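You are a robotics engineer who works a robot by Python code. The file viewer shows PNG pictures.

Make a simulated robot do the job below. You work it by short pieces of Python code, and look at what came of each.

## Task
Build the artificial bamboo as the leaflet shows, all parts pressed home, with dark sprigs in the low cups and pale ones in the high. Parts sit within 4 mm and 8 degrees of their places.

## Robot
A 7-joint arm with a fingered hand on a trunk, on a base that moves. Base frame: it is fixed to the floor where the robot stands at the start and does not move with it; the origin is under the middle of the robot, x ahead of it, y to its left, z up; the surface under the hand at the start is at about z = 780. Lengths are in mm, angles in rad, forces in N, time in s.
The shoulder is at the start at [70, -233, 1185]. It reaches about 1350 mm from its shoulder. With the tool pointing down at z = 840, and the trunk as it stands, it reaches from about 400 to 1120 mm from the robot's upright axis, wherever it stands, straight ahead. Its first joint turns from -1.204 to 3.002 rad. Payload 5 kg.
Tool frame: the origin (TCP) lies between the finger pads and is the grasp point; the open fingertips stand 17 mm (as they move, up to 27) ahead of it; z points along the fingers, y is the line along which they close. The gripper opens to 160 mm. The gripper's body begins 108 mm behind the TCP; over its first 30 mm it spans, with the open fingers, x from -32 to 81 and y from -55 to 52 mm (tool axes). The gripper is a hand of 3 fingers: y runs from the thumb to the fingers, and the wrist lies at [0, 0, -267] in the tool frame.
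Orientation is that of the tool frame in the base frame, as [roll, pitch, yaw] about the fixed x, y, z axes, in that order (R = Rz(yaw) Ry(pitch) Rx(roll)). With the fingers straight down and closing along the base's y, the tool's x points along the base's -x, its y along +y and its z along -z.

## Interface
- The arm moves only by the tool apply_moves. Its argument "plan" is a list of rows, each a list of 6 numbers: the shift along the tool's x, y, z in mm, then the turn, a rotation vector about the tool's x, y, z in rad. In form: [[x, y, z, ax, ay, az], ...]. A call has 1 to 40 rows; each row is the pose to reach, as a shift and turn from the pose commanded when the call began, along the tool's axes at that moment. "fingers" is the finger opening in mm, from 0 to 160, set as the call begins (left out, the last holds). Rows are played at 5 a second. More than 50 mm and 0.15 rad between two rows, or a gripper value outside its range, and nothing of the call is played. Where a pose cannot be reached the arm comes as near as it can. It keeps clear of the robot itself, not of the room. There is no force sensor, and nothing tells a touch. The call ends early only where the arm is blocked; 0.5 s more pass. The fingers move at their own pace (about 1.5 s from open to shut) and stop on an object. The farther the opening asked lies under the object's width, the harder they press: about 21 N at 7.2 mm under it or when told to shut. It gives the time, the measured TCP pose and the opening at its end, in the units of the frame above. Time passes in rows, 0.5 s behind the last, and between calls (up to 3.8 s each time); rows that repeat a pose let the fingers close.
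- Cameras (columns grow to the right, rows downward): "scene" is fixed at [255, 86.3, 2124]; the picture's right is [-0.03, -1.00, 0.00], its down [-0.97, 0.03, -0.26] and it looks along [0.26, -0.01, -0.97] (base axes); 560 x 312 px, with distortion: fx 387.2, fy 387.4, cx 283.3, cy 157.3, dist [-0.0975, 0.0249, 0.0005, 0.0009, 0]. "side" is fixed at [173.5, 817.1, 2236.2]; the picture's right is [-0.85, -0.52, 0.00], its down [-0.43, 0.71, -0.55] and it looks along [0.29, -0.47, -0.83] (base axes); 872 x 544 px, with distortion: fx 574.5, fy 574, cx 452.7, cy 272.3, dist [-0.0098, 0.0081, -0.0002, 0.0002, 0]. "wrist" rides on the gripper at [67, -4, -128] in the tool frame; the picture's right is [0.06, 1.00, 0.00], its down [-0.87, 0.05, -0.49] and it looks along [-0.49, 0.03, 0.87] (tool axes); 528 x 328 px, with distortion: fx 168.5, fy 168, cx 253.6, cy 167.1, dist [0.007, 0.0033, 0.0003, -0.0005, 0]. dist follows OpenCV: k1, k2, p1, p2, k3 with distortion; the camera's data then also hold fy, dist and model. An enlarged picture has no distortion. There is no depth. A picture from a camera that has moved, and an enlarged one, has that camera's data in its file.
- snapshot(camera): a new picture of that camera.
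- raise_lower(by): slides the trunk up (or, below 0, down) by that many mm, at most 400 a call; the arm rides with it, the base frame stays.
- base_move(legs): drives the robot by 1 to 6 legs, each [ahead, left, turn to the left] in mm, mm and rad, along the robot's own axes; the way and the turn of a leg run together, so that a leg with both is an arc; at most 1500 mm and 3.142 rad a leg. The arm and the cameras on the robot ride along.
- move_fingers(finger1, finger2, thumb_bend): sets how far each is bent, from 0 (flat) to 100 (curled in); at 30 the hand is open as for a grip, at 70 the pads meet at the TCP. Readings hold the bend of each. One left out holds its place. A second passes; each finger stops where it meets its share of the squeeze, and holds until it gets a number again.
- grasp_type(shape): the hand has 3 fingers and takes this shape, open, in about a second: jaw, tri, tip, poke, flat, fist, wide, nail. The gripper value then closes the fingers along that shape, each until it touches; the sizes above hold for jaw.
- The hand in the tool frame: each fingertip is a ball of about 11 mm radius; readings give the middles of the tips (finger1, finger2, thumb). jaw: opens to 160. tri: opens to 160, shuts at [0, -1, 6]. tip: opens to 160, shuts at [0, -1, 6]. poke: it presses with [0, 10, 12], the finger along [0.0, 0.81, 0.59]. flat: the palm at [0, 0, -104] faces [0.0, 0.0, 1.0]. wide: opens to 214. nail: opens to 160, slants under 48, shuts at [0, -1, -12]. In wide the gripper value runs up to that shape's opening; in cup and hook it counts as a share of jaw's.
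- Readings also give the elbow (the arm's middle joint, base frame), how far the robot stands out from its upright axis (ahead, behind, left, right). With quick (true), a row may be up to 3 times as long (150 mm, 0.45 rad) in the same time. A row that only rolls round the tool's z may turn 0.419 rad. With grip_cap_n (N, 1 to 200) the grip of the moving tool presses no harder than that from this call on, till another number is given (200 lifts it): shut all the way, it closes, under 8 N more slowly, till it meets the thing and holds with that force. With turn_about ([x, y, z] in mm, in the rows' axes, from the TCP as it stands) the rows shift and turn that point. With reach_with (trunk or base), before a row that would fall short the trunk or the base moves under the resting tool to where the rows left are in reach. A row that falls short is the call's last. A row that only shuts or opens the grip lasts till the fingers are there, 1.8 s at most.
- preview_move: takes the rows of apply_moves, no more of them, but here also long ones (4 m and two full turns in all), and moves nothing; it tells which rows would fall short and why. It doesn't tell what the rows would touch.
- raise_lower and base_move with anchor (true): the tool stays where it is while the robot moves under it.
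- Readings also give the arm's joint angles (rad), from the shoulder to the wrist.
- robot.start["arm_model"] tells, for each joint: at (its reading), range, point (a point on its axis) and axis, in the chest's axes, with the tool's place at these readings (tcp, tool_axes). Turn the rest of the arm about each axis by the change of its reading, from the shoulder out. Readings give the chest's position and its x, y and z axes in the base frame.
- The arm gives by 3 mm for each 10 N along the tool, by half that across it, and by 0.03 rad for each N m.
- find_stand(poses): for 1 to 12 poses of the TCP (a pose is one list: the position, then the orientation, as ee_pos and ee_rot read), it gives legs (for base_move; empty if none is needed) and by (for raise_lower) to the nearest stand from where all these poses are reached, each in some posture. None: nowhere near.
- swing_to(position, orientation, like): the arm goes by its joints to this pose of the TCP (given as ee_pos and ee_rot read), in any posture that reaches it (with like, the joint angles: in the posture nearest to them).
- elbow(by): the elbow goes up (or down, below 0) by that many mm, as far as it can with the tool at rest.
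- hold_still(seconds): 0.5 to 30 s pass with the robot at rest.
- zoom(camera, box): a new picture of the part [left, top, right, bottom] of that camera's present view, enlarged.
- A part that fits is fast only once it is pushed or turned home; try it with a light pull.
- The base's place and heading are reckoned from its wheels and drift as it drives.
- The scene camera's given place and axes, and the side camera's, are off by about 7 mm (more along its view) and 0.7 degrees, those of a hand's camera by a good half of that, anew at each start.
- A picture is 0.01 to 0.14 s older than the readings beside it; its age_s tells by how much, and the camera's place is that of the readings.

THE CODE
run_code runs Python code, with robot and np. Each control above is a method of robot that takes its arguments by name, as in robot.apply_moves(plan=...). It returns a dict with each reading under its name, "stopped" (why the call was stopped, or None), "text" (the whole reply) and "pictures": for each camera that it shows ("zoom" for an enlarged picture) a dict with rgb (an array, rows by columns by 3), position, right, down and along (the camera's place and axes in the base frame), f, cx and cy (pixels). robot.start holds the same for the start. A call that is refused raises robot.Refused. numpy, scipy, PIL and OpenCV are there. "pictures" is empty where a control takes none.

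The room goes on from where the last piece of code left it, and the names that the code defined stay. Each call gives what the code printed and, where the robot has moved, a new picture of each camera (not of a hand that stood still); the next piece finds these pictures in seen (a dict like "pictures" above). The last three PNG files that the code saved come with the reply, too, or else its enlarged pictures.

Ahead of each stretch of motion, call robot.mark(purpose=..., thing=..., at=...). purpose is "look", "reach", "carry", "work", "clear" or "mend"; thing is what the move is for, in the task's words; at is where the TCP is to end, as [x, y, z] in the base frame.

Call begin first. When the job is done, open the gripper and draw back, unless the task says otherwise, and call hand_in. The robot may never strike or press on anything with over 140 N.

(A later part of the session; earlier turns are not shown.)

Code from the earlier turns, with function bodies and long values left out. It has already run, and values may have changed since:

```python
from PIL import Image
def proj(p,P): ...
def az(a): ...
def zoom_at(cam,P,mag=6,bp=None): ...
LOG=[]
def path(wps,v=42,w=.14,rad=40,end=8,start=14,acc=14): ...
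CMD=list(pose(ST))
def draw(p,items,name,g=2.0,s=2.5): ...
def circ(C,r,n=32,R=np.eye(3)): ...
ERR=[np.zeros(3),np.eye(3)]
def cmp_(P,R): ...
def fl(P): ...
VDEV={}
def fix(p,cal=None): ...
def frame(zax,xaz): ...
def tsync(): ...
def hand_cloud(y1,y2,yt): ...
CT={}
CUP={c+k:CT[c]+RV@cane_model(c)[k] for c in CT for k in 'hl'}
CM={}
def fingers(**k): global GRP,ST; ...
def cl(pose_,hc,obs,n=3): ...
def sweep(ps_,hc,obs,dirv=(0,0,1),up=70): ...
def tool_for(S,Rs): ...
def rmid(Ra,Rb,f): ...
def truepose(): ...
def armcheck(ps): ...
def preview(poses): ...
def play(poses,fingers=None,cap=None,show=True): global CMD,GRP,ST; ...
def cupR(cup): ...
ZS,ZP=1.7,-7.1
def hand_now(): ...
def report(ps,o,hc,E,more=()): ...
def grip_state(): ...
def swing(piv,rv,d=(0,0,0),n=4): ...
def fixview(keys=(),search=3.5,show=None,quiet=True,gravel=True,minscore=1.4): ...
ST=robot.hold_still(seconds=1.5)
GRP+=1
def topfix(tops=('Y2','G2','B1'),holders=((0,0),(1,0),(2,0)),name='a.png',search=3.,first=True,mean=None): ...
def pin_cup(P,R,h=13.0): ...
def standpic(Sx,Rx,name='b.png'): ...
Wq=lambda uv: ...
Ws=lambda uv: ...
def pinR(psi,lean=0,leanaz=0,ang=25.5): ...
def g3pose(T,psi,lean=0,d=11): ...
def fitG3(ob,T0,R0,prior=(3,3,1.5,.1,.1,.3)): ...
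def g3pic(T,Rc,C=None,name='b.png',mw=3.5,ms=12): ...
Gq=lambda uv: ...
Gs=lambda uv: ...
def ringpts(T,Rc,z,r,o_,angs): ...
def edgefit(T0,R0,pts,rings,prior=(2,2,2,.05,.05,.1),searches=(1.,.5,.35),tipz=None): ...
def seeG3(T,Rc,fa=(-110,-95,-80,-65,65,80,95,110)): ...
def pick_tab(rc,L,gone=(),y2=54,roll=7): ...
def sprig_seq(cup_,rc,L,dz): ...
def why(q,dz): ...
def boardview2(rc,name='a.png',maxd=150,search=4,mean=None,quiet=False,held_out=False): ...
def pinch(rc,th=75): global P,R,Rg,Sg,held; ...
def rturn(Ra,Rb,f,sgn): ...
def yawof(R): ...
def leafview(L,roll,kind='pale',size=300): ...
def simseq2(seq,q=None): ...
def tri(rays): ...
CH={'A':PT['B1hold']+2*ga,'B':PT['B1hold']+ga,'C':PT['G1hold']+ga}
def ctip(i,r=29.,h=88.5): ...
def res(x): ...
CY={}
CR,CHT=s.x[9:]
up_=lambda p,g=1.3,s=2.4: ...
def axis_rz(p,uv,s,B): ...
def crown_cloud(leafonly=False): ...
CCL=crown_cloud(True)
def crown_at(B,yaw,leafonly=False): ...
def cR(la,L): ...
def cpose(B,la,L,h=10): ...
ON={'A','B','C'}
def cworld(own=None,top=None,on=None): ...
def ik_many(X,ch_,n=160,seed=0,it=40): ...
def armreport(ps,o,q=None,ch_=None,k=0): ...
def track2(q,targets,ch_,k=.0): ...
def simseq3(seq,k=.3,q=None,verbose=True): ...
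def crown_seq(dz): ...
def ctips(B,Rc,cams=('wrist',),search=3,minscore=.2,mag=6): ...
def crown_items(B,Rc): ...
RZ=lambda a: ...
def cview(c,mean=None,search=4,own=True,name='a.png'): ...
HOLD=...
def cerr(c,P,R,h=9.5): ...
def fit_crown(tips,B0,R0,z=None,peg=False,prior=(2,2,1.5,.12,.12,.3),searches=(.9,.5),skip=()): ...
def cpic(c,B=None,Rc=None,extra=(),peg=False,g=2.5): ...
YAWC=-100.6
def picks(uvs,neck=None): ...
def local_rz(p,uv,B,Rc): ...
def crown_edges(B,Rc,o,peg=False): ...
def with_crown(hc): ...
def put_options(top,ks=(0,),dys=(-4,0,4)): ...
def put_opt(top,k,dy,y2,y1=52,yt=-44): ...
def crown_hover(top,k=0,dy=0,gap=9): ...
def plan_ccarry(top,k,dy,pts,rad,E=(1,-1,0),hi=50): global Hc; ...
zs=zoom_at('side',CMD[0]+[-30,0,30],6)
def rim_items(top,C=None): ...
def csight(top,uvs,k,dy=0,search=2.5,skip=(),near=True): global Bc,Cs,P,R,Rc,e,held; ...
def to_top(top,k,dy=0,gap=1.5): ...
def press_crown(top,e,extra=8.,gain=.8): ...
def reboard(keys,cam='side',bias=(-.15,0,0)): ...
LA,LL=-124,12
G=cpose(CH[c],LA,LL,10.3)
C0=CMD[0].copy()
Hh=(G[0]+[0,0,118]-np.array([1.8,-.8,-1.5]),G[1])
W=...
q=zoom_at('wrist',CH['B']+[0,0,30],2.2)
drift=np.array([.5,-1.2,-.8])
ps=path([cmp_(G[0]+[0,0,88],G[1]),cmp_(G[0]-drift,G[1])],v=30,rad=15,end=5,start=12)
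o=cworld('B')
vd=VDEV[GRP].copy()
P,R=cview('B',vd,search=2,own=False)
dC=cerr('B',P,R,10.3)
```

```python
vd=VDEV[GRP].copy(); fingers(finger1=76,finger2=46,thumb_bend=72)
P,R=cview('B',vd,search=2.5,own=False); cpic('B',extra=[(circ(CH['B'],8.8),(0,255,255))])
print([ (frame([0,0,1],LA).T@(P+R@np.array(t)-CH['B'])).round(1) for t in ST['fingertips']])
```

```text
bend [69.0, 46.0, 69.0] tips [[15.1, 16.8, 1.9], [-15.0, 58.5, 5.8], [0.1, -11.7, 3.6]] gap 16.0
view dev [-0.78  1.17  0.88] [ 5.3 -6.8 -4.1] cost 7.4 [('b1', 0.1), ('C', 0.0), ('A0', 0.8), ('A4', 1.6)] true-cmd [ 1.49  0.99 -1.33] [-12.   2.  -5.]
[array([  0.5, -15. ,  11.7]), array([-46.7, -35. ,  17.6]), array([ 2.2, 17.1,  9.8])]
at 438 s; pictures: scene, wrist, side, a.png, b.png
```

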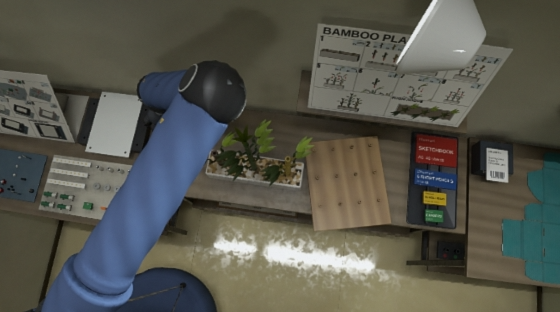

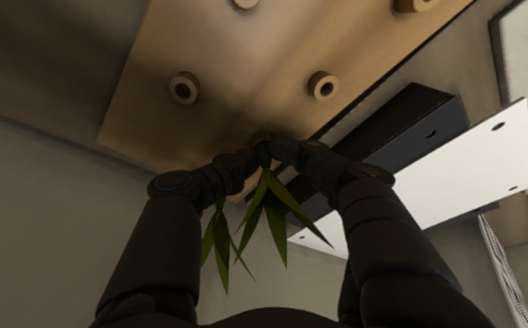

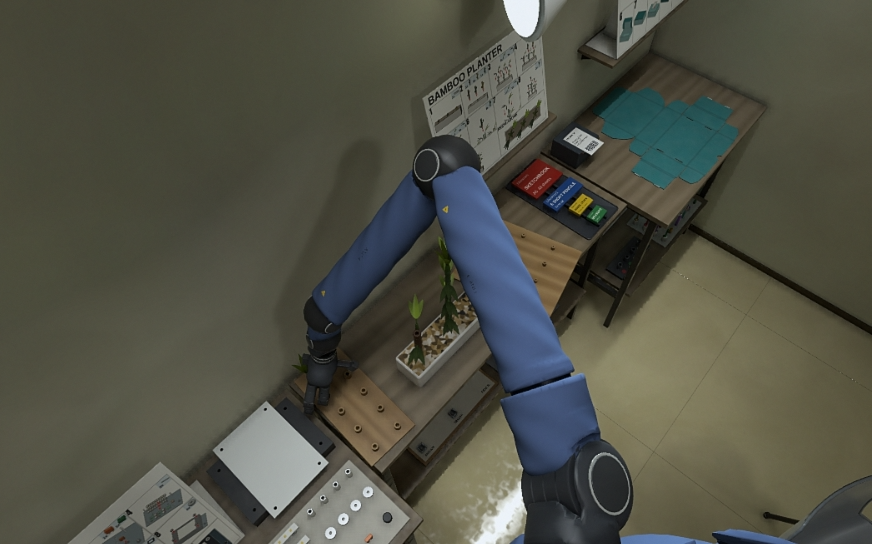

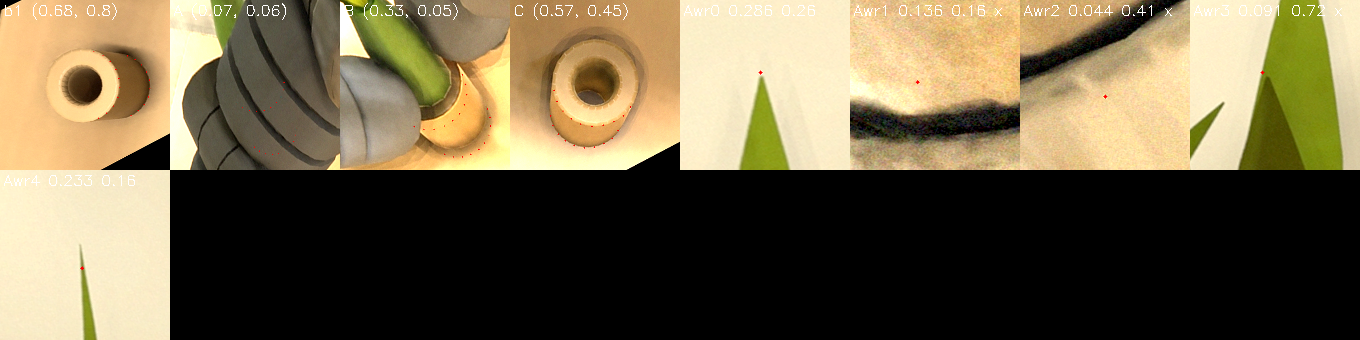

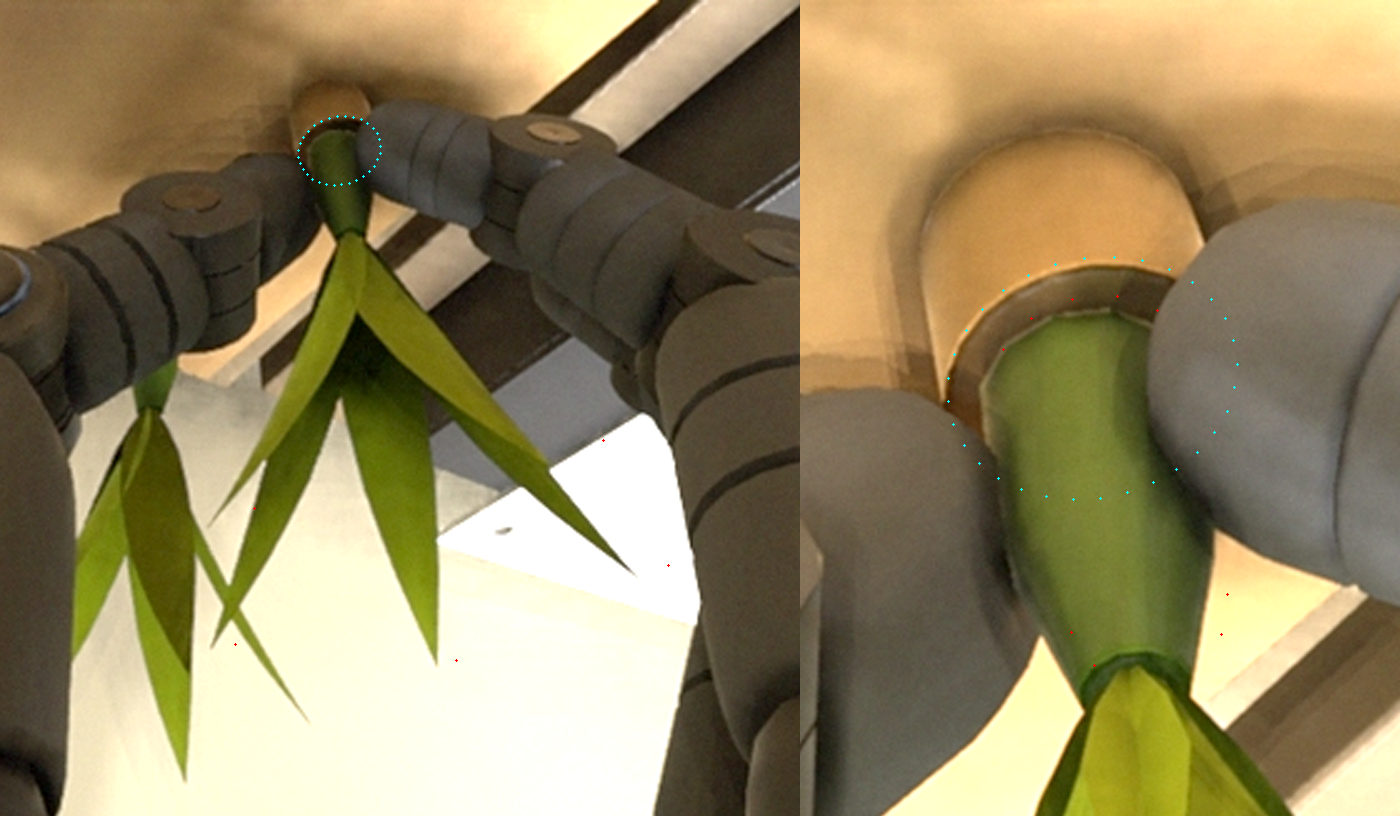

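```python
from scipy.optimize import linear_sum_assignment as lsa
def assign(uvs,B,Rc):
    pr=(proj(fix(cpic.q),np.array([B+Rc@ctip(i,CR,CHT) for i in range(5)]))+.5)*2.5-.5-[260,0]; U=np.array(uvs,float)
    a,b=lsa(np.linalg.norm(U[:,None]-pr[None],axis=2)**2); return {int(j):tuple(U[i]) for i,j in zip(a,b)}
uv=assign([(210,524),(212,648),(438,666),(636,575),(553,470)],CH['B'],RZ(CY['B'])); print(uv)
Bc,Rc=fit_crown(picks(uv),CH['B'],RZ(CY['B']),cpic.z); print(Bc+Rc@[0,0,-6]-CH['B'])
held=(R.T@(Bc-P),R.T@Rc); top='Y2'; grip_state()
assert np.hypot(*np.degrees(Rc[:2,2]))<5
robot.mark(purpose='carry',thing='crown',at=fl(tool_for(CT[top],RZ(YAWC+72))[0]))
piv=Bc+Rc@[0,0,-6]; rv=np.cross(Rc[:,2],[0,0,1.])*.8
ps=swing(piv,rv,d=(0,0,1),n=2); p1,r1=ps[-1]
ps+=[(p1+[0,0,z_],r1) for z_ in (3,7,13,22,36)]
print(armcheck(ps),[cl((p+P-CMD[0],r),hand_now(),{k:v for k,v in cworld('B').items() if k in('box','crownA')},2) for p,r in ps[:3]]); assert preview(ps).startswith('every row')
vd=VDEV[GRP].copy(); play(ps); print(ST['bend'],ST['fingertips'])
ON.discard('B'); P,R=cview('B',vd,search=3,own=False); Bc,Rc=P+R@held[0],R@held[1]; cpic('B',Bc,Rc,extra=[(circ(CH['B'],8.8),(0,255,255))],peg=True)
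```

```text
{2: (np.float64(210.0), np.float64(524.0)), 1: (np.float64(212.0), np.float64(648.0)), 0: (np.float64(438.0), np.float64(666.0)), 4: (np.float64(636.0), np.float64(575.0)), 3: (np.float64(553.0), np.float64(470.0))}
tips [0.03, 0.27, 0.14, 0.71, 0.63] edges [-0.14 -0.08 -0.12 -0.08 -0.05  0.03  0.07 -0.08  0.01] seat [760.77 514.88 802.22] tilt [ 1.82 -1.46] yaw -101.2 peg sd [0.15 0.14 0.18]
[ 1.23  0.49 -6.08]
pinch line ahead of stem 2.4 height 10.8 tips in sprig axes [ -4.97 -15.82  11.13] [ 9.03 13.23 10.52]
('arm clearance', 71, 0, 'q end', array([-0.86,  2.16,  0.2 ,  1.98, -0.54,  0.01,  0.71]), 'marg', 0.2) [[('box', 9.8, 'f2t'), ('board', 14.6, 'tht')], [('box', 9.6, 'f2t'), ('board', 15.4, 'tht')], [('box', 10.4, 'f2t'), ('board', 18.4, 'tht')]]
t 440.4 rows 7 tcp [765.9 511.7 856.3] err [ 0.89 -0.88  0.95] rot err(mrad) [ 1.  1. -4.] gap 14.0 q [-0.84  2.17  0.19  2.   -0.54  0.01  0.72] elb [ 531.  221. 1522.]
[67.0, 46.0, 72.0] [[15.1, 17.5, 4.4], [-15.0, 58.5, 5.8], [-0.7, -6.9, 3.3]]
view dev [-0.11  0.51  0.55] [ 5.2 -7.9 -1.9] cost 5.4 [('b1', 0.2), ('C', 0.2), ('A0', 0.6), ('A4', 1.2)] true-cmd [ 1.4  -0.49 -0.3 ] [-8.  5. -5.]
at 440 s; pictures: scene, wrist, side, a.png, b.png
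```

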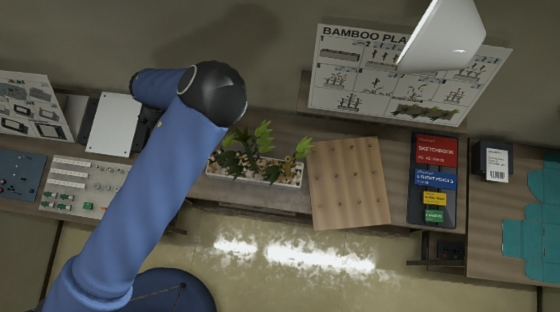

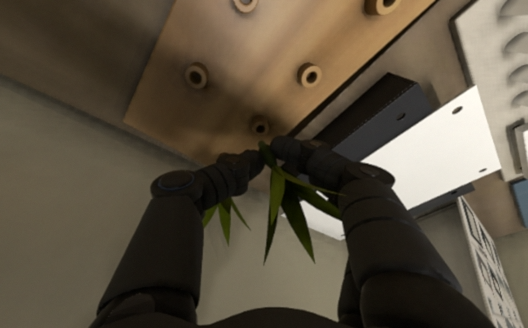

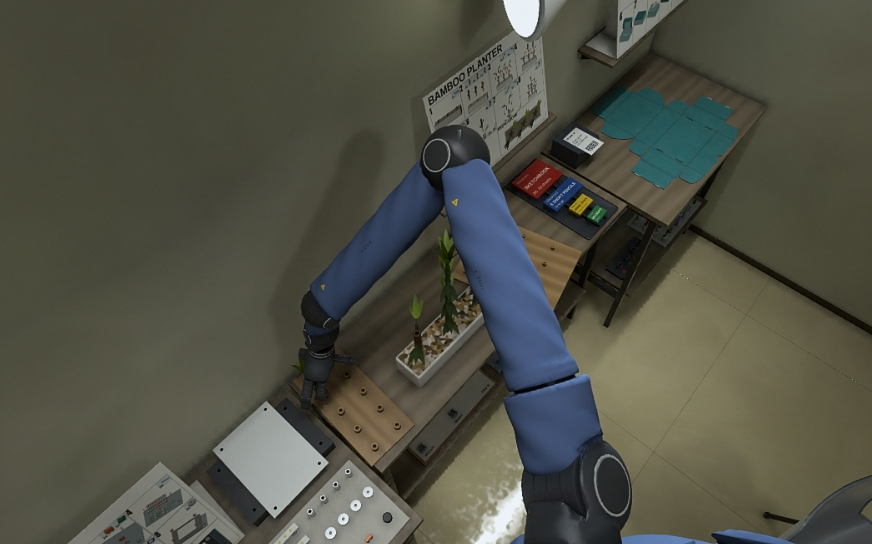

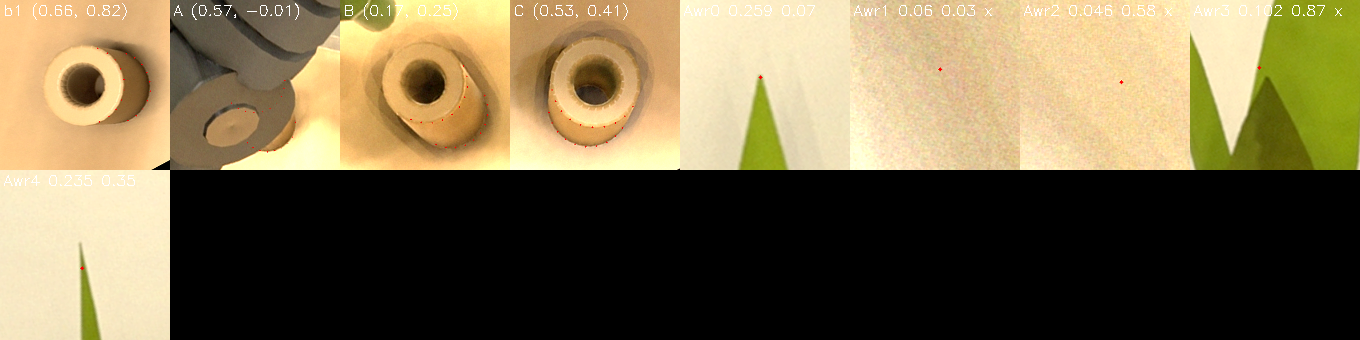

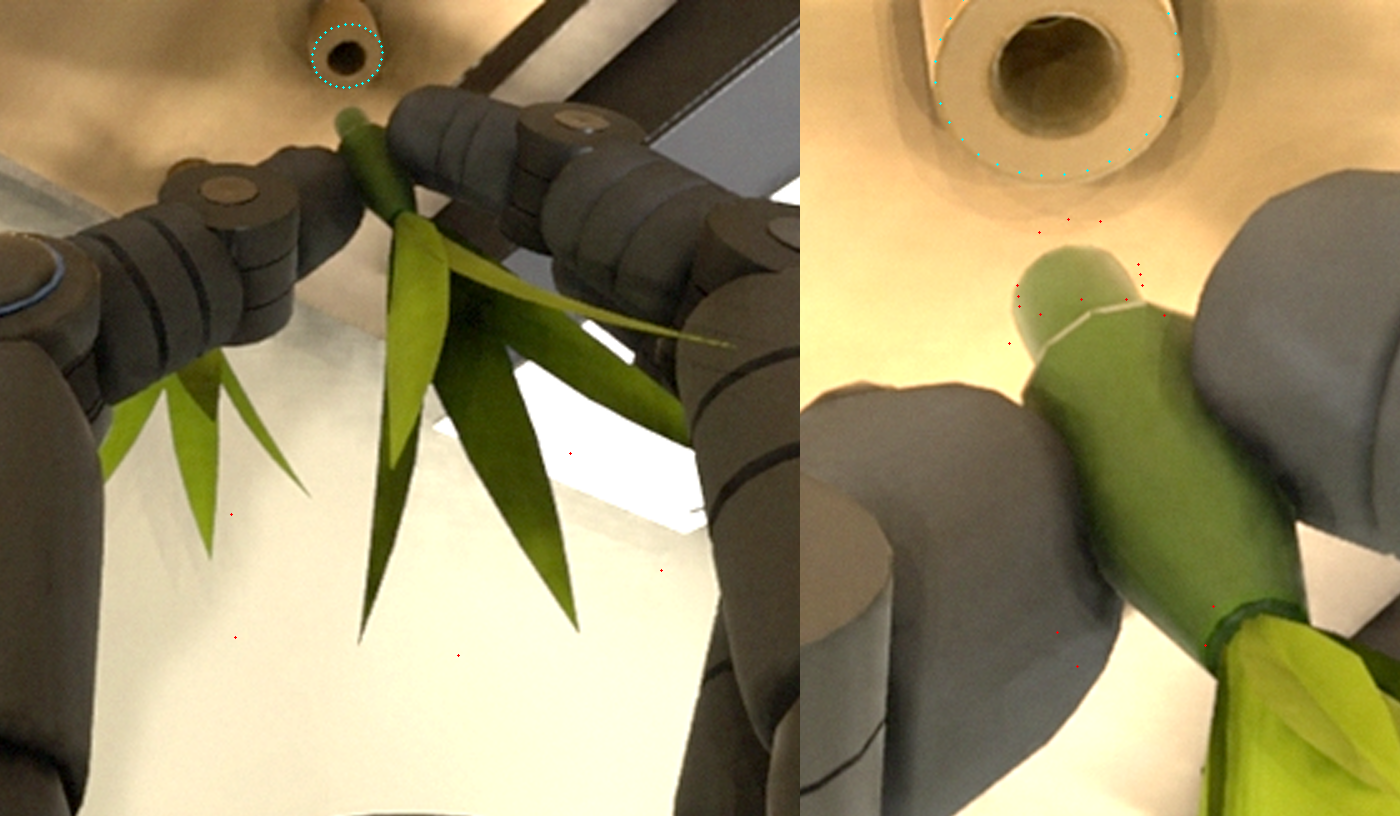

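```python
z=cpic.z; tp=picks({2:(391,470),1:(359,645),0:(579,634),3:(736,347)},neck=(1258,645))
Bc,Rc=fit_crown(tp,Bc,Rc,None,prior=(3,3,3,.3,.3,.4)); Bc,Rc=fit_crown(tp,Bc,Rc,z,peg=True,prior=(1,1,1,.05,.05,.1))
h0=held; held=(R.T@(Bc-P),R.T@Rc); print(held[0]-h0[0],held[1][:,2]); grip_state(); cpic('B',Bc,Rc,peg=True)
print('leaves to hand',cl((P,R),hand_now(),{'own':(Bc+CCL[0]@Rc.T,CCL[1])},2))
for k in range(5):
    for top_ in ('Y2','B1'):
        T_=tool_for(CT[top_],RZ(YAWC+72*k)); o={kk:v for kk,v in cworld().items() if kk!=top_}
        print(top_,k,'tool y az',round(yawof(T_[1][:,1:])),'lean az',round(np.degrees(np.arctan2(-T_[1][1,2],-T_[1][0,2]))),'lean',round(np.degrees(np.arccos(-T_[1][2,2])),1),[(y2,sweep((T_[0]-[0,0,4],T_[1]),hand_cloud(17,y2,-7),o,up=56)[:2]) for y2 in (58,88)])
```

```text
tips [0.05, 0.03, 0.05, 0.19, 0.13] edges [] seat [759.73 514.72 841.29] tilt [-8.83  4.78] yaw -101.7 peg sd [0.45 0.47 0.21]
tips [0.08, 0.09, 0.09, 0.29, 0.1] edges [-0.12 -0.07 -0.06 -0.01  0.04  0.04  0.04  0.04  0.01  0.01  0.02 -0.13  0.12 -0.3  -0.03  0.02  0.09 -0.06] seat [760.02 515.07 841.2 ] tilt [-8.91  4.67] yaw -101.7 peg sd [0.12 0.11 0.18]
[-0.38  1.61 -0.74] [-0.08  0.22 -0.97]
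pinch line ahead of stem 1.2 height 9.2 tips in sprig axes [ -4.   -13.53  10.67] [ 6.62 13.39  7.75]
leaves to hand [('own', 0.6, 'f1'), ('board', 51.9, 'f1t')]
Y2 0 tool y az 115 lean az -86 lean 13.5 [(58, [('Y2h', -7.2, 'th'), ('Y2l', 13.0, 'f2t')]), (88, [('Y2h', -7.2, 'th'), ('Y2l', 15.1, 'f1t')])]
B1 0 tool y az 115 lean az -86 lean 13.5 [(58, [('G3l', -15.1, 'cam'), ('B1h', -6.8, 'th')]), (88, [('G3l', -15.1, 'cam'), ('B1h', -6.8, 'th')])]
Y2 1 tool y az -173 lean az -14 lean 13.5 [(58, [('G3h', 3.5, 'palm'), ('G2h', 10.2, 'th')]), (88, [('G3h', 3.5, 'palm'), ('G2h', 10.2, 'th')])]
B1 1 tool y az -173 lean az -14 lean 13.5 [(58, [('G2l', 8.8, 'f1'), ('B1h', 13.2, 'f1t')]), (88, [('G2l', 8.8, 'f1'), ('B1h', 13.2, 'f1t')])]
Y2 2 tool y az -101 lean az 58 lean 13.5 [(58, [('topG3', -14.3, 'palm'), ('G3h', -5.1, 'palm')]), (88, [('topG3', -14.3, 'palm'), ('G3h', -5.1, 'palm')])]
B1 2 tool y az -101 lean az 58 lean 13.5 [(58, [('G2l', -4.1, 'f2'), ('B1h', -1.2, 'f1t')]), (88, [('G2l', -9.9, 'f2'), ('G3l', -1.7, 'f2')])]
Y2 3 tool y az -29 lean az 130 lean 13.5 [(58, [('Y2h', -10.7, 'f2'), ('topG3', -4.6, 'cam')]), (88, [('Y2h', -8.9, 'f2t'), ('topG3', -4.6, 'cam')])]
B1 3 tool y az -29 lean az 130 lean 13.5 [(58, [('B1h', -10.4, 'f2'), ('B1l', 15.6, 'th')]), (88, [('B1h', -9.3, 'f2t'), ('B1l', 15.6, 'th')])]
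Y2 4 tool y az 43 lean az -158 lean 13.5 [(58, [('G2h', -7.5, 'f2'), ('G3h', -6.4, 'f2')]), (88, [('G2h', -12.7, 'f2'), ('G3h', -8.4, 'f2')])]
B1 4 tool y az 43 lean az -158 lean 13.5 [(58, [('G3l', -28.7, 'palm'), ('G2l', -11.7, 'th')]), (88, [('G3l', -28.7, 'palm'), ('G2l', -11.7, 'th')])]
at 440 s; pictures: b.png
```

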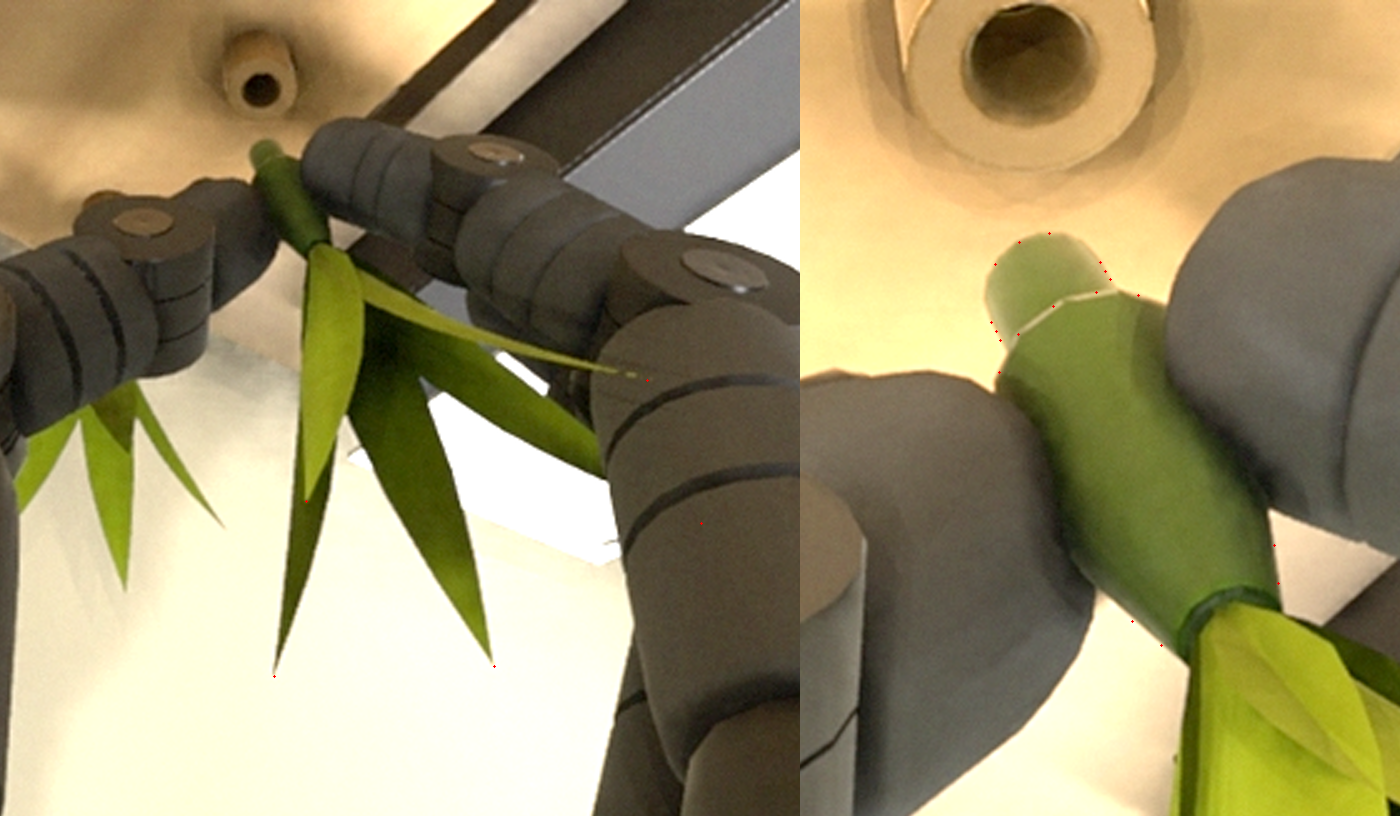

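```python
def boxdist(T_,Q,lo,hi):
    X=(Q-T_[0])@T_[1]; d=np.maximum(np.maximum(lo-X,X-hi),0); D=np.linalg.norm(d,axis=1); i=D.argmin(); return round(D[i],1),X[i].round()
o={kk:v for kk,v in cworld().items() if kk!='Y2'}
for dy in (0,-2,-4,-5.5):
    T_=tool_for(CT['Y2'],RZ(YAWC+72+dy))
    print(dy,'palm box',[boxdist((T_[0]-[0,0,dz_],T_[1]),o['G3h'][0],np.array([-33,-55,-170]),np.array([33,52,-108])) for dz_ in (0,4,8)])
    print('   put',sweep((T_[0]-[0,0,4],T_[1]),hand_cloud(17,58,-7),o,up=150))
    for y1,yt in ((50,-44),(50,-36),(50,-28),(40,-36)):
        print('   exit',y1,yt,sweep((T_[0]-[0,0,8],T_[1]),hand_cloud(y1,58,yt),{**o,'own':crown_at(CT['Y2'],YAWC+dy,True)},up=150))
```

```text
0 palm box [(np.float64(0.0), array([ -33.,  -26., -109.])), (np.float64(0.0), array([ -29.,  -26., -112.])), (np.float64(0.0), array([ -29.,  -25., -116.]))]
   put [('G3h', 3.5, 'palm'), ('G2h', 10.2, 'th'), ('Y2h', 13.2, 'f1t')]
   exit 50 -44 [('own', 3.0, 'f1'), ('G3h', 3.5, 'palm'), ('G2h', 7.0, 'th')]
   exit 50 -36 [('own', 3.0, 'f1'), ('G3h', 3.5, 'palm'), ('G2h', 5.2, 'th')]
   exit 50 -28 [('own', 2.5, 'tht'), ('G3h', 3.5, 'palm'), ('G2h', 6.3, 'th')]
   exit 40 -36 [('own', -1.8, 'f1t'), ('G3h', 3.5, 'palm'), ('G2h', 5.2, 'th')]
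-2 palm box [(np.float64(0.0), array([ -30.,  -26., -108.])), (np.float64(0.0), array([ -31.,  -25., -112.])), (np.float64(0.0), array([ -31.,  -24., -116.]))]
   put [('G3h', 5.9, 'palm'), ('G2h', 12.1, 'th'), ('Y2h', 13.4, 'tht')]
   exit 50 -44 [('own', 3.0, 'f1'), ('G3h', 5.9, 'palm'), ('G2h', 9.2, 'th')]
   exit 50 -36 [('own', 3.0, 'f1'), ('G3h', 5.9, 'palm'), ('G2h', 7.2, 'th')]
   exit 50 -28 [('own', 2.5, 'tht'), ('G3h', 5.9, 'palm'), ('G2h', 8.0, 'th')]
   exit 40 -36 [('own', -1.8, 'f1t'), ('G3h', 5.9, 'palm'), ('G2h', 7.2, 'th')]
-4 palm box [(np.float64(0.2), array([ -32.,  -25., -108.])), (np.float64(0.0), array([ -33.,  -24., -112.])), (np.float64(0.1), array([ -33.,  -23., -116.]))]
   put [('G3h', 8.3, 'palm'), ('Y2h', 12.9, 'tht'), ('G2h', 14.0, 'th')]
   exit 50 -44 [('own', 3.0, 'f1'), ('G3h', 8.0, 'palm'), ('G2h', 11.4, 'th')]
   exit 50 -36 [('own', 3.0, 'f1'), ('G3h', 8.0, 'palm'), ('G2h', 9.3, 'th')]
   exit 50 -28 [('own', 2.5, 'tht'), ('G3h', 8.0, 'palm'), ('G2h', 9.7, 'th')]
   exit 40 -36 [('own', -1.8, 'f1t'), ('G3h', 8.0, 'palm'), ('G2h', 9.3, 'th')]
-5.5 palm box [(np.float64(1.0), array([ -34.,  -24., -107.])), (np.float64(1.2), array([ -34.,  -24., -111.])), (np.float64(1.5), array([ -35.,  -23., -115.]))]
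   put [('G3h', 10.2, 'palm'), ('Y2h', 12.6, 'tht'), ('Y2l', 14.4, 'f2t')]
   exit 50 -44 [('own', 3.0, 'f1'), ('G3h', 9.6, 'palm'), ('Y2l', 11.9, 'f2t')]
   exit 50 -36 [('own', 3.0, 'f1'), ('G3h', 9.6, 'palm'), ('G2h', 10.8, 'th')]
   exit 50 -28 [('own', 2.5, 'tht'), ('G3h', 9.6, 'palm'), ('G2h', 10.9, 'th')]
   exit 40 -36 [('own', -1.8, 'f1t'), ('G3h', 9.6, 'palm'), ('G2h', 10.8, 'th')]
at 440 s; pictures: none, as the robot has not moved
```

```python
Lg=[l for l in LOG if abs(l[0][2]-856)<2 and abs(l[0][1]-447)<3][-1]; P0,R0=Lg[0]+[3.3,-.3,-.6],Lg[1]
it=[(P0+np.array([[x_,y_,z_] for x_ in (-33,) for y_ in np.arange(-55,53,5) for z_ in (-108,)])@R0.T,(0,255,255)),(P0+np.array([[x_,-55,-108] for x_ in np.arange(-33,34,5)])@R0.T,(0,255,255)),(P0+np.array([[-33,-25,z_] for z_ in np.arange(-108,-168,-5)])@R0.T,(255,255,0)),(P0+np.array([[-31+a_,-25+b_,-112] for a_ in (-.4,0,.4) for b_ in (-.4,0,.4)])@R0.T,(255,0,0))]
a=draw(zs,it,None,2.5,2.6); Image.fromarray(a[:900,500:1500]).save('a.png')
for top_,k in (('B1',1),):
    o={kk:v for kk,v in cworld().items() if kk!=top_}
    for dy in (-3,0,3):
        T_=tool_for(CT[top_],RZ(YAWC+72*k+dy)); Q=np.vstack([o[kk][0] for kk in ('G3l','G2l','G3','topG3')])
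        print(dy,'palm box',[boxdist((T_[0]-[0,0,dz_],T_[1]),Q,np.array([-33,-55,-170]),np.array([81,52,-108])) for dz_ in (-60,-30,0,8)])
        print('   put',sweep((T_[0]-[0,0,4],T_[1]),hand_cloud(17,58,-7),o,up=150))
        for y1,yt in ((50,-44),(44,-44),(36,-44)):
            print('   exit',y1,yt,sweep((T_[0]-[0,0,8],T_[1]),hand_cloud(y1,58,yt),{**o,'own':crown_at(CT[top_],YAWC+dy,True)},up=150))
```

```text
-3 palm box [(np.float64(4.5), array([  86.,   50., -166.])), (np.float64(13.5), array([  88.,   63., -173.])), (np.float64(21.2), array([  88.,   72., -104.])), (np.float64(21.2), array([  88.,   72., -104.]))]
   put [('G2l', 9.0, 'f1'), ('G3l', 9.4, 'f1'), ('B1h', 13.3, 'tht')]
   exit 50 -44 [('G2l', -3.6, 'f1'), ('G3l', -3.2, 'f1'), ('own', 3.0, 'f1')]
   exit 44 -44 [('G2l', -1.7, 'f1'), ('G3l', -1.2, 'f1'), ('own', 0.6, 'f1t')]
   exit 36 -44 [('own', -2.9, 'f1t'), ('G2l', 1.4, 'f1'), ('G3l', 1.7, 'f1')]
0 palm box [(np.float64(4.9), array([  85.,   55., -165.])), (np.float64(16.7), array([  89.,   64., -178.])), (np.float64(25.1), array([  86.,   76., -103.])), (np.float64(25.1), array([  86.,   76., -103.]))]
   put [('G2l', 8.8, 'f1'), ('G3l', 9.2, 'f1'), ('B1h', 13.2, 'f1t')]
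   exit 50 -44 [('G2l', -4.9, 'f1'), ('G3l', -4.4, 'f1'), ('own', 3.0, 'f1')]
   exit 44 -44 [('G2l', -2.5, 'f1'), ('G3l', -2.1, 'f1'), ('own', 0.6, 'f1t')]
   exit 36 -44 [('own', -2.9, 'f1t'), ('G2l', 0.9, 'f1'), ('G3l', 1.3, 'f1')]
3 palm box [(np.float64(8.2), array([  84.,   59., -164.])), (np.float64(19.7), array([  91.,   67., -177.])), (np.float64(27.6), array([ 100.,   72., -131.])), (np.float64(28.4), array([  99.,   74., -139.]))]
   put [('G2l', 8.8, 'f1'), ('G3l', 9.2, 'f1'), ('B1h', 12.6, 'f1t')]
   exit 50 -44 [('G2l', -5.4, 'f1'), ('G3l', -5.0, 'f1'), ('own', 3.0, 'f1')]
   exit 44 -44 [('G2l', -2.7, 'f1'), ('G3l', -2.3, 'f1'), ('own', 0.6, 'f1t')]
   exit 36 -44 [('own', -2.9, 'f1t'), ('G2l', 1.0, 'f1'), ('G3l', 1.3, 'f1')]
at 440 s; pictures: a.png
```

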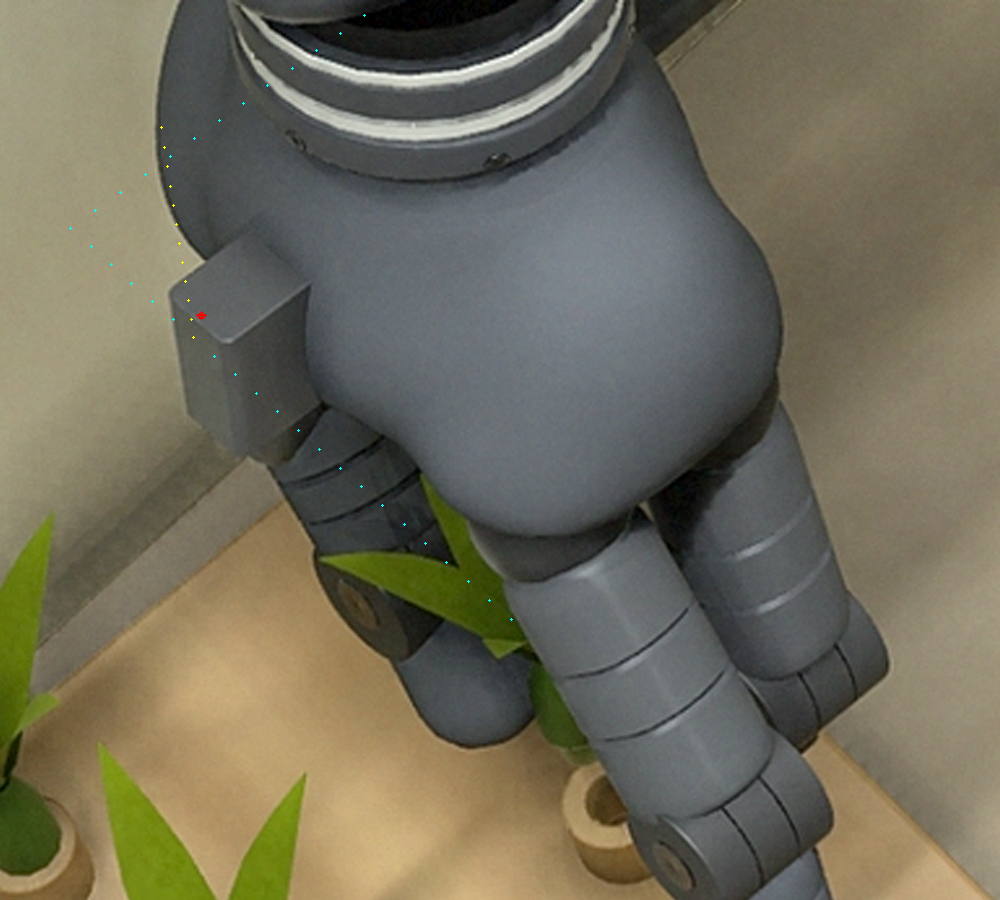

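```python
top='Y2'
ps=plan_ccarry(top,1,-3.5,[((756,502,985),.12),((665,320,1215),.6),((600,190,1272),.9),((556,98,1240),1)],[40,70,45,30],hi=70,E=(1,-1,-.5))
print(np.array([p for p,r in ps]).round()[-16:])
P,R=truepose(); o=cworld()
print([cl((p+[1,-1,-.5],r),with_crown(hand_now()),o,2) for p,r in ps[-14:]])
```

```text
23 rows [('Y2', (7.4, 'crown', 22)), ('crownA', (8.5, 'th', 1)), ('G3h', (12.8, 'palm', 22)), ('topG3', (19.2, 'crown', 14)), ('Y2h', (19.9, 'crown', 22)), ('G2h', (22.0, 'th', 22))]
('arm clearance', 58, 22, 'q end', array([ 0.03,  2.32, -0.86,  1.87, -0.8 ,  0.69, -1.15]), 'marg', 0.02)
every row is in reach
arm to things [('topG3', (109, 22)), ('G3h', (119, 22)), ('G3l', (172, 0))]
[0.33, 0.38, 0.42, 0.42, 0.43, 0.44, 0.43, 0.4, 0.36, 0.32, 0.27, 0.22, 0.17, 0.12, 0.1, 0.1, 0.14, 0.2, 0.25, 0.29, 0.32, 0.33, 0.34]
[[ 706.  402. 1112.]
 [ 692.  375. 1146.]
 [ 678.  347. 1180.]
 [ 663.  316. 1208.]
 [ 645.  281. 1231.]
 [ 626.  242. 1249.]
 [ 607.  204. 1263.]
 [ 587.  163. 1262.]
 [ 568.  123. 1249.]
 [ 556.   97. 1217.]
 [ 555.   94. 1175.]
 [ 554.   93. 1140.]
 [ 554.   92. 1112.]
 [ 554.   92. 1091.]
 [ 554.   92. 1078.]
 [ 554.   92. 1071.]]
[[('shelf', 88.1, 'palm'), ('topG3', 96.5, 'cam')], [('topG3', 86.3, 'f1'), ('shelf', 93.5, 'palm')], [('topG3', 52.5, 'f1'), ('shelf', 100.1, 'palm')], [('topG3', 25.6, 'f1t'), ('G3h', 101.8, 'crown')], [('topG3', 23.9, 'crown'), ('G3h', 88.1, 'crown')], [('topG3', 26.6, 'crown'), ('G3h', 75.7, 'crown')], [('topG3', 42.8, 'tht'), ('G3h', 71.9, 'crown')], [('topG3', 59.6, 'th'), ('G3h', 59.7, 'th')], [('G3h', 33.6, 'th'), ('topG3', 65.2, 'crown')], [('G3h', 16.6, 'th'), ('topG3', 60.4, 'crown')], [('G3h', 15.5, 'th'), ('G2h', 44.4, 'th')], [('G3h', 20.9, 'th'), ('Y2', 27.2, 'crown')], [('Y2', 13.8, 'crown'),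 ('G3h', 16.2, 'palm')], [('Y2', 7.4, 'crown'), ('G3h', 12.8, 'palm')]]
at 440 s; pictures: scene, wrist, side
```

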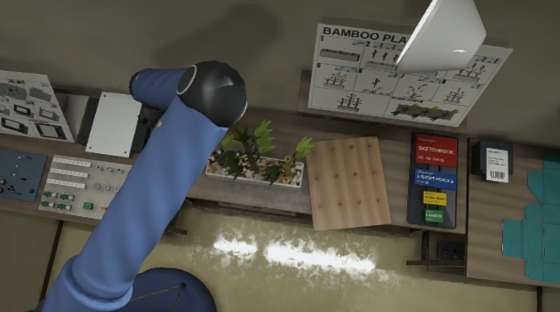

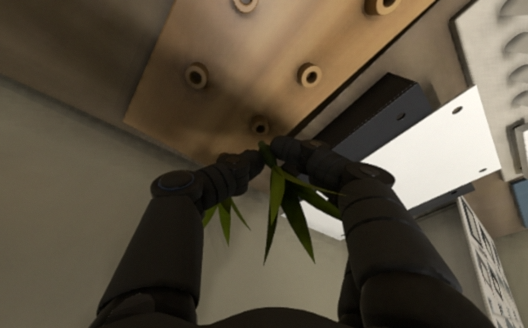

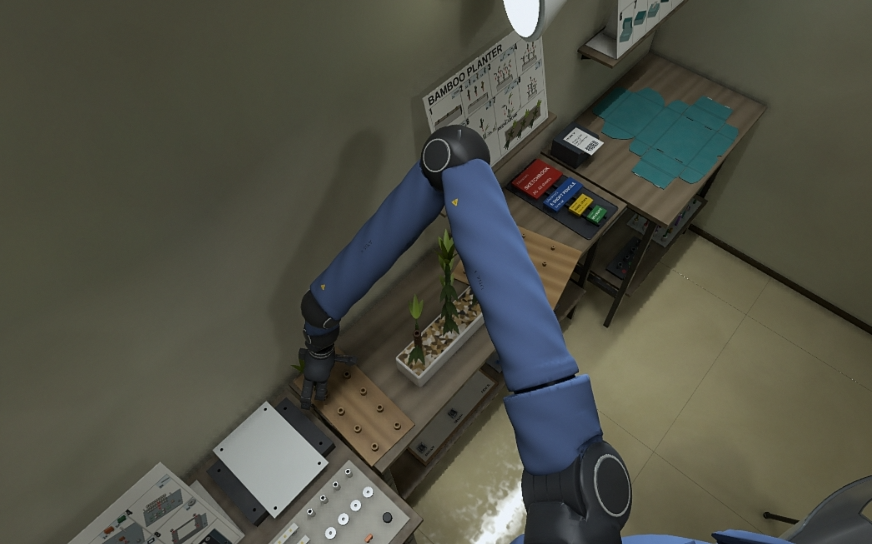

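```python
ps=plan_ccarry(top,1,-3.5,[((750,505,965),.03),((668,322,1215),.6),((603,190,1274),.9),((553,86,1240),1)],[30,70,45,30],hi=60,E=(1,-1,-.5))
assert preview(ps).startswith('every row')
play(ps); print(ST['bend'],ST['fingertips'])
P,R=fixview(['B1t']); Bc,Rc=P+R@held[0],R@held[1]; cpic(None,Bc,Rc,extra=rim_items(top),peg=True)
tipG=CUP['G3h']-[0,0,ZS]+cupR('G3h')@CM['pale']['tip1']; print('leaf tip in tool frame',R.T@(tipG-P))
zs2=zoom_at('side',tipG,8); it=[(tipG[None],(255,0,0)),(P+np.array([[-33,y_,-108] for y_ in np.arange(-55,53,5)])@R.T,(0,255,255)),(P+np.array([[-47.5,y_,z_] for y_ in (-6.6,6.6) for z_ in (-153,-123)])@R.T,(255,255,0))]
draw(zs2,it,'a.png',2.2,1.5); zc2=zoom_at('scene',tipG,6); draw(zc2,it,'c.png',2.5,2);
```

```text
24 rows [('Y2', (7.4, 'crown', 23)), ('crownA', (10.0, 'th', 1)), ('G3h', (12.8, 'palm', 23)), ('Y2h', (19.9, 'crown', 23)), ('topG3', (21.6, 'crown', 14)), ('G2h', (21.9, 'th', 23))]
('arm clearance', 58, 23, 'q end', array([ 0.03,  2.32, -0.86,  1.87, -0.8 ,  0.69, -1.15]), 'marg', 0.02)
every row is in reach
arm to things [('topG3', (109, 23)), ('G3h', (119, 23)), ('G3l', (171, 0))]
[0.32, 0.38, 0.42, 0.43, 0.44, 0.44, 0.44, 0.41, 0.38, 0.33, 0.28, 0.23, 0.18, 0.14, 0.1, 0.1, 0.11, 0.15, 0.21, 0.25, 0.29, 0.32, 0.34, 0.35]
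t 445.6 rows 24 tcp [ 553.9   91.2 1070. ] err [-0.04 -0.86 -1.25] rot err(mrad) [ 1. -2. -4.] gap 13.8 q [ 0.22  2.21 -0.82  1.87 -1.07  0.6  -1.23] elb [ 247.  104. 1645.]
[67.0, 46.0, 73.0] [[15.1, 17.5, 4.4], [-15.0, 58.5, 5.8], [0.4, -7.8, 2.1]]
view dev [-1.07 -0.89 -0.68] [ 6.3 -1.7  0.9] cost 6.4 gravel 4 all 5 true [ 555.07   90.82 1069.35] true-cmd [ 1.13 -1.24 -1.9 ] [-7. -4. -4.]
leaf tip in tool frame [ -39.13  -42.24 -111.87]
at 446 s; pictures: scene, wrist, side, b.png, a.png, c.png
```

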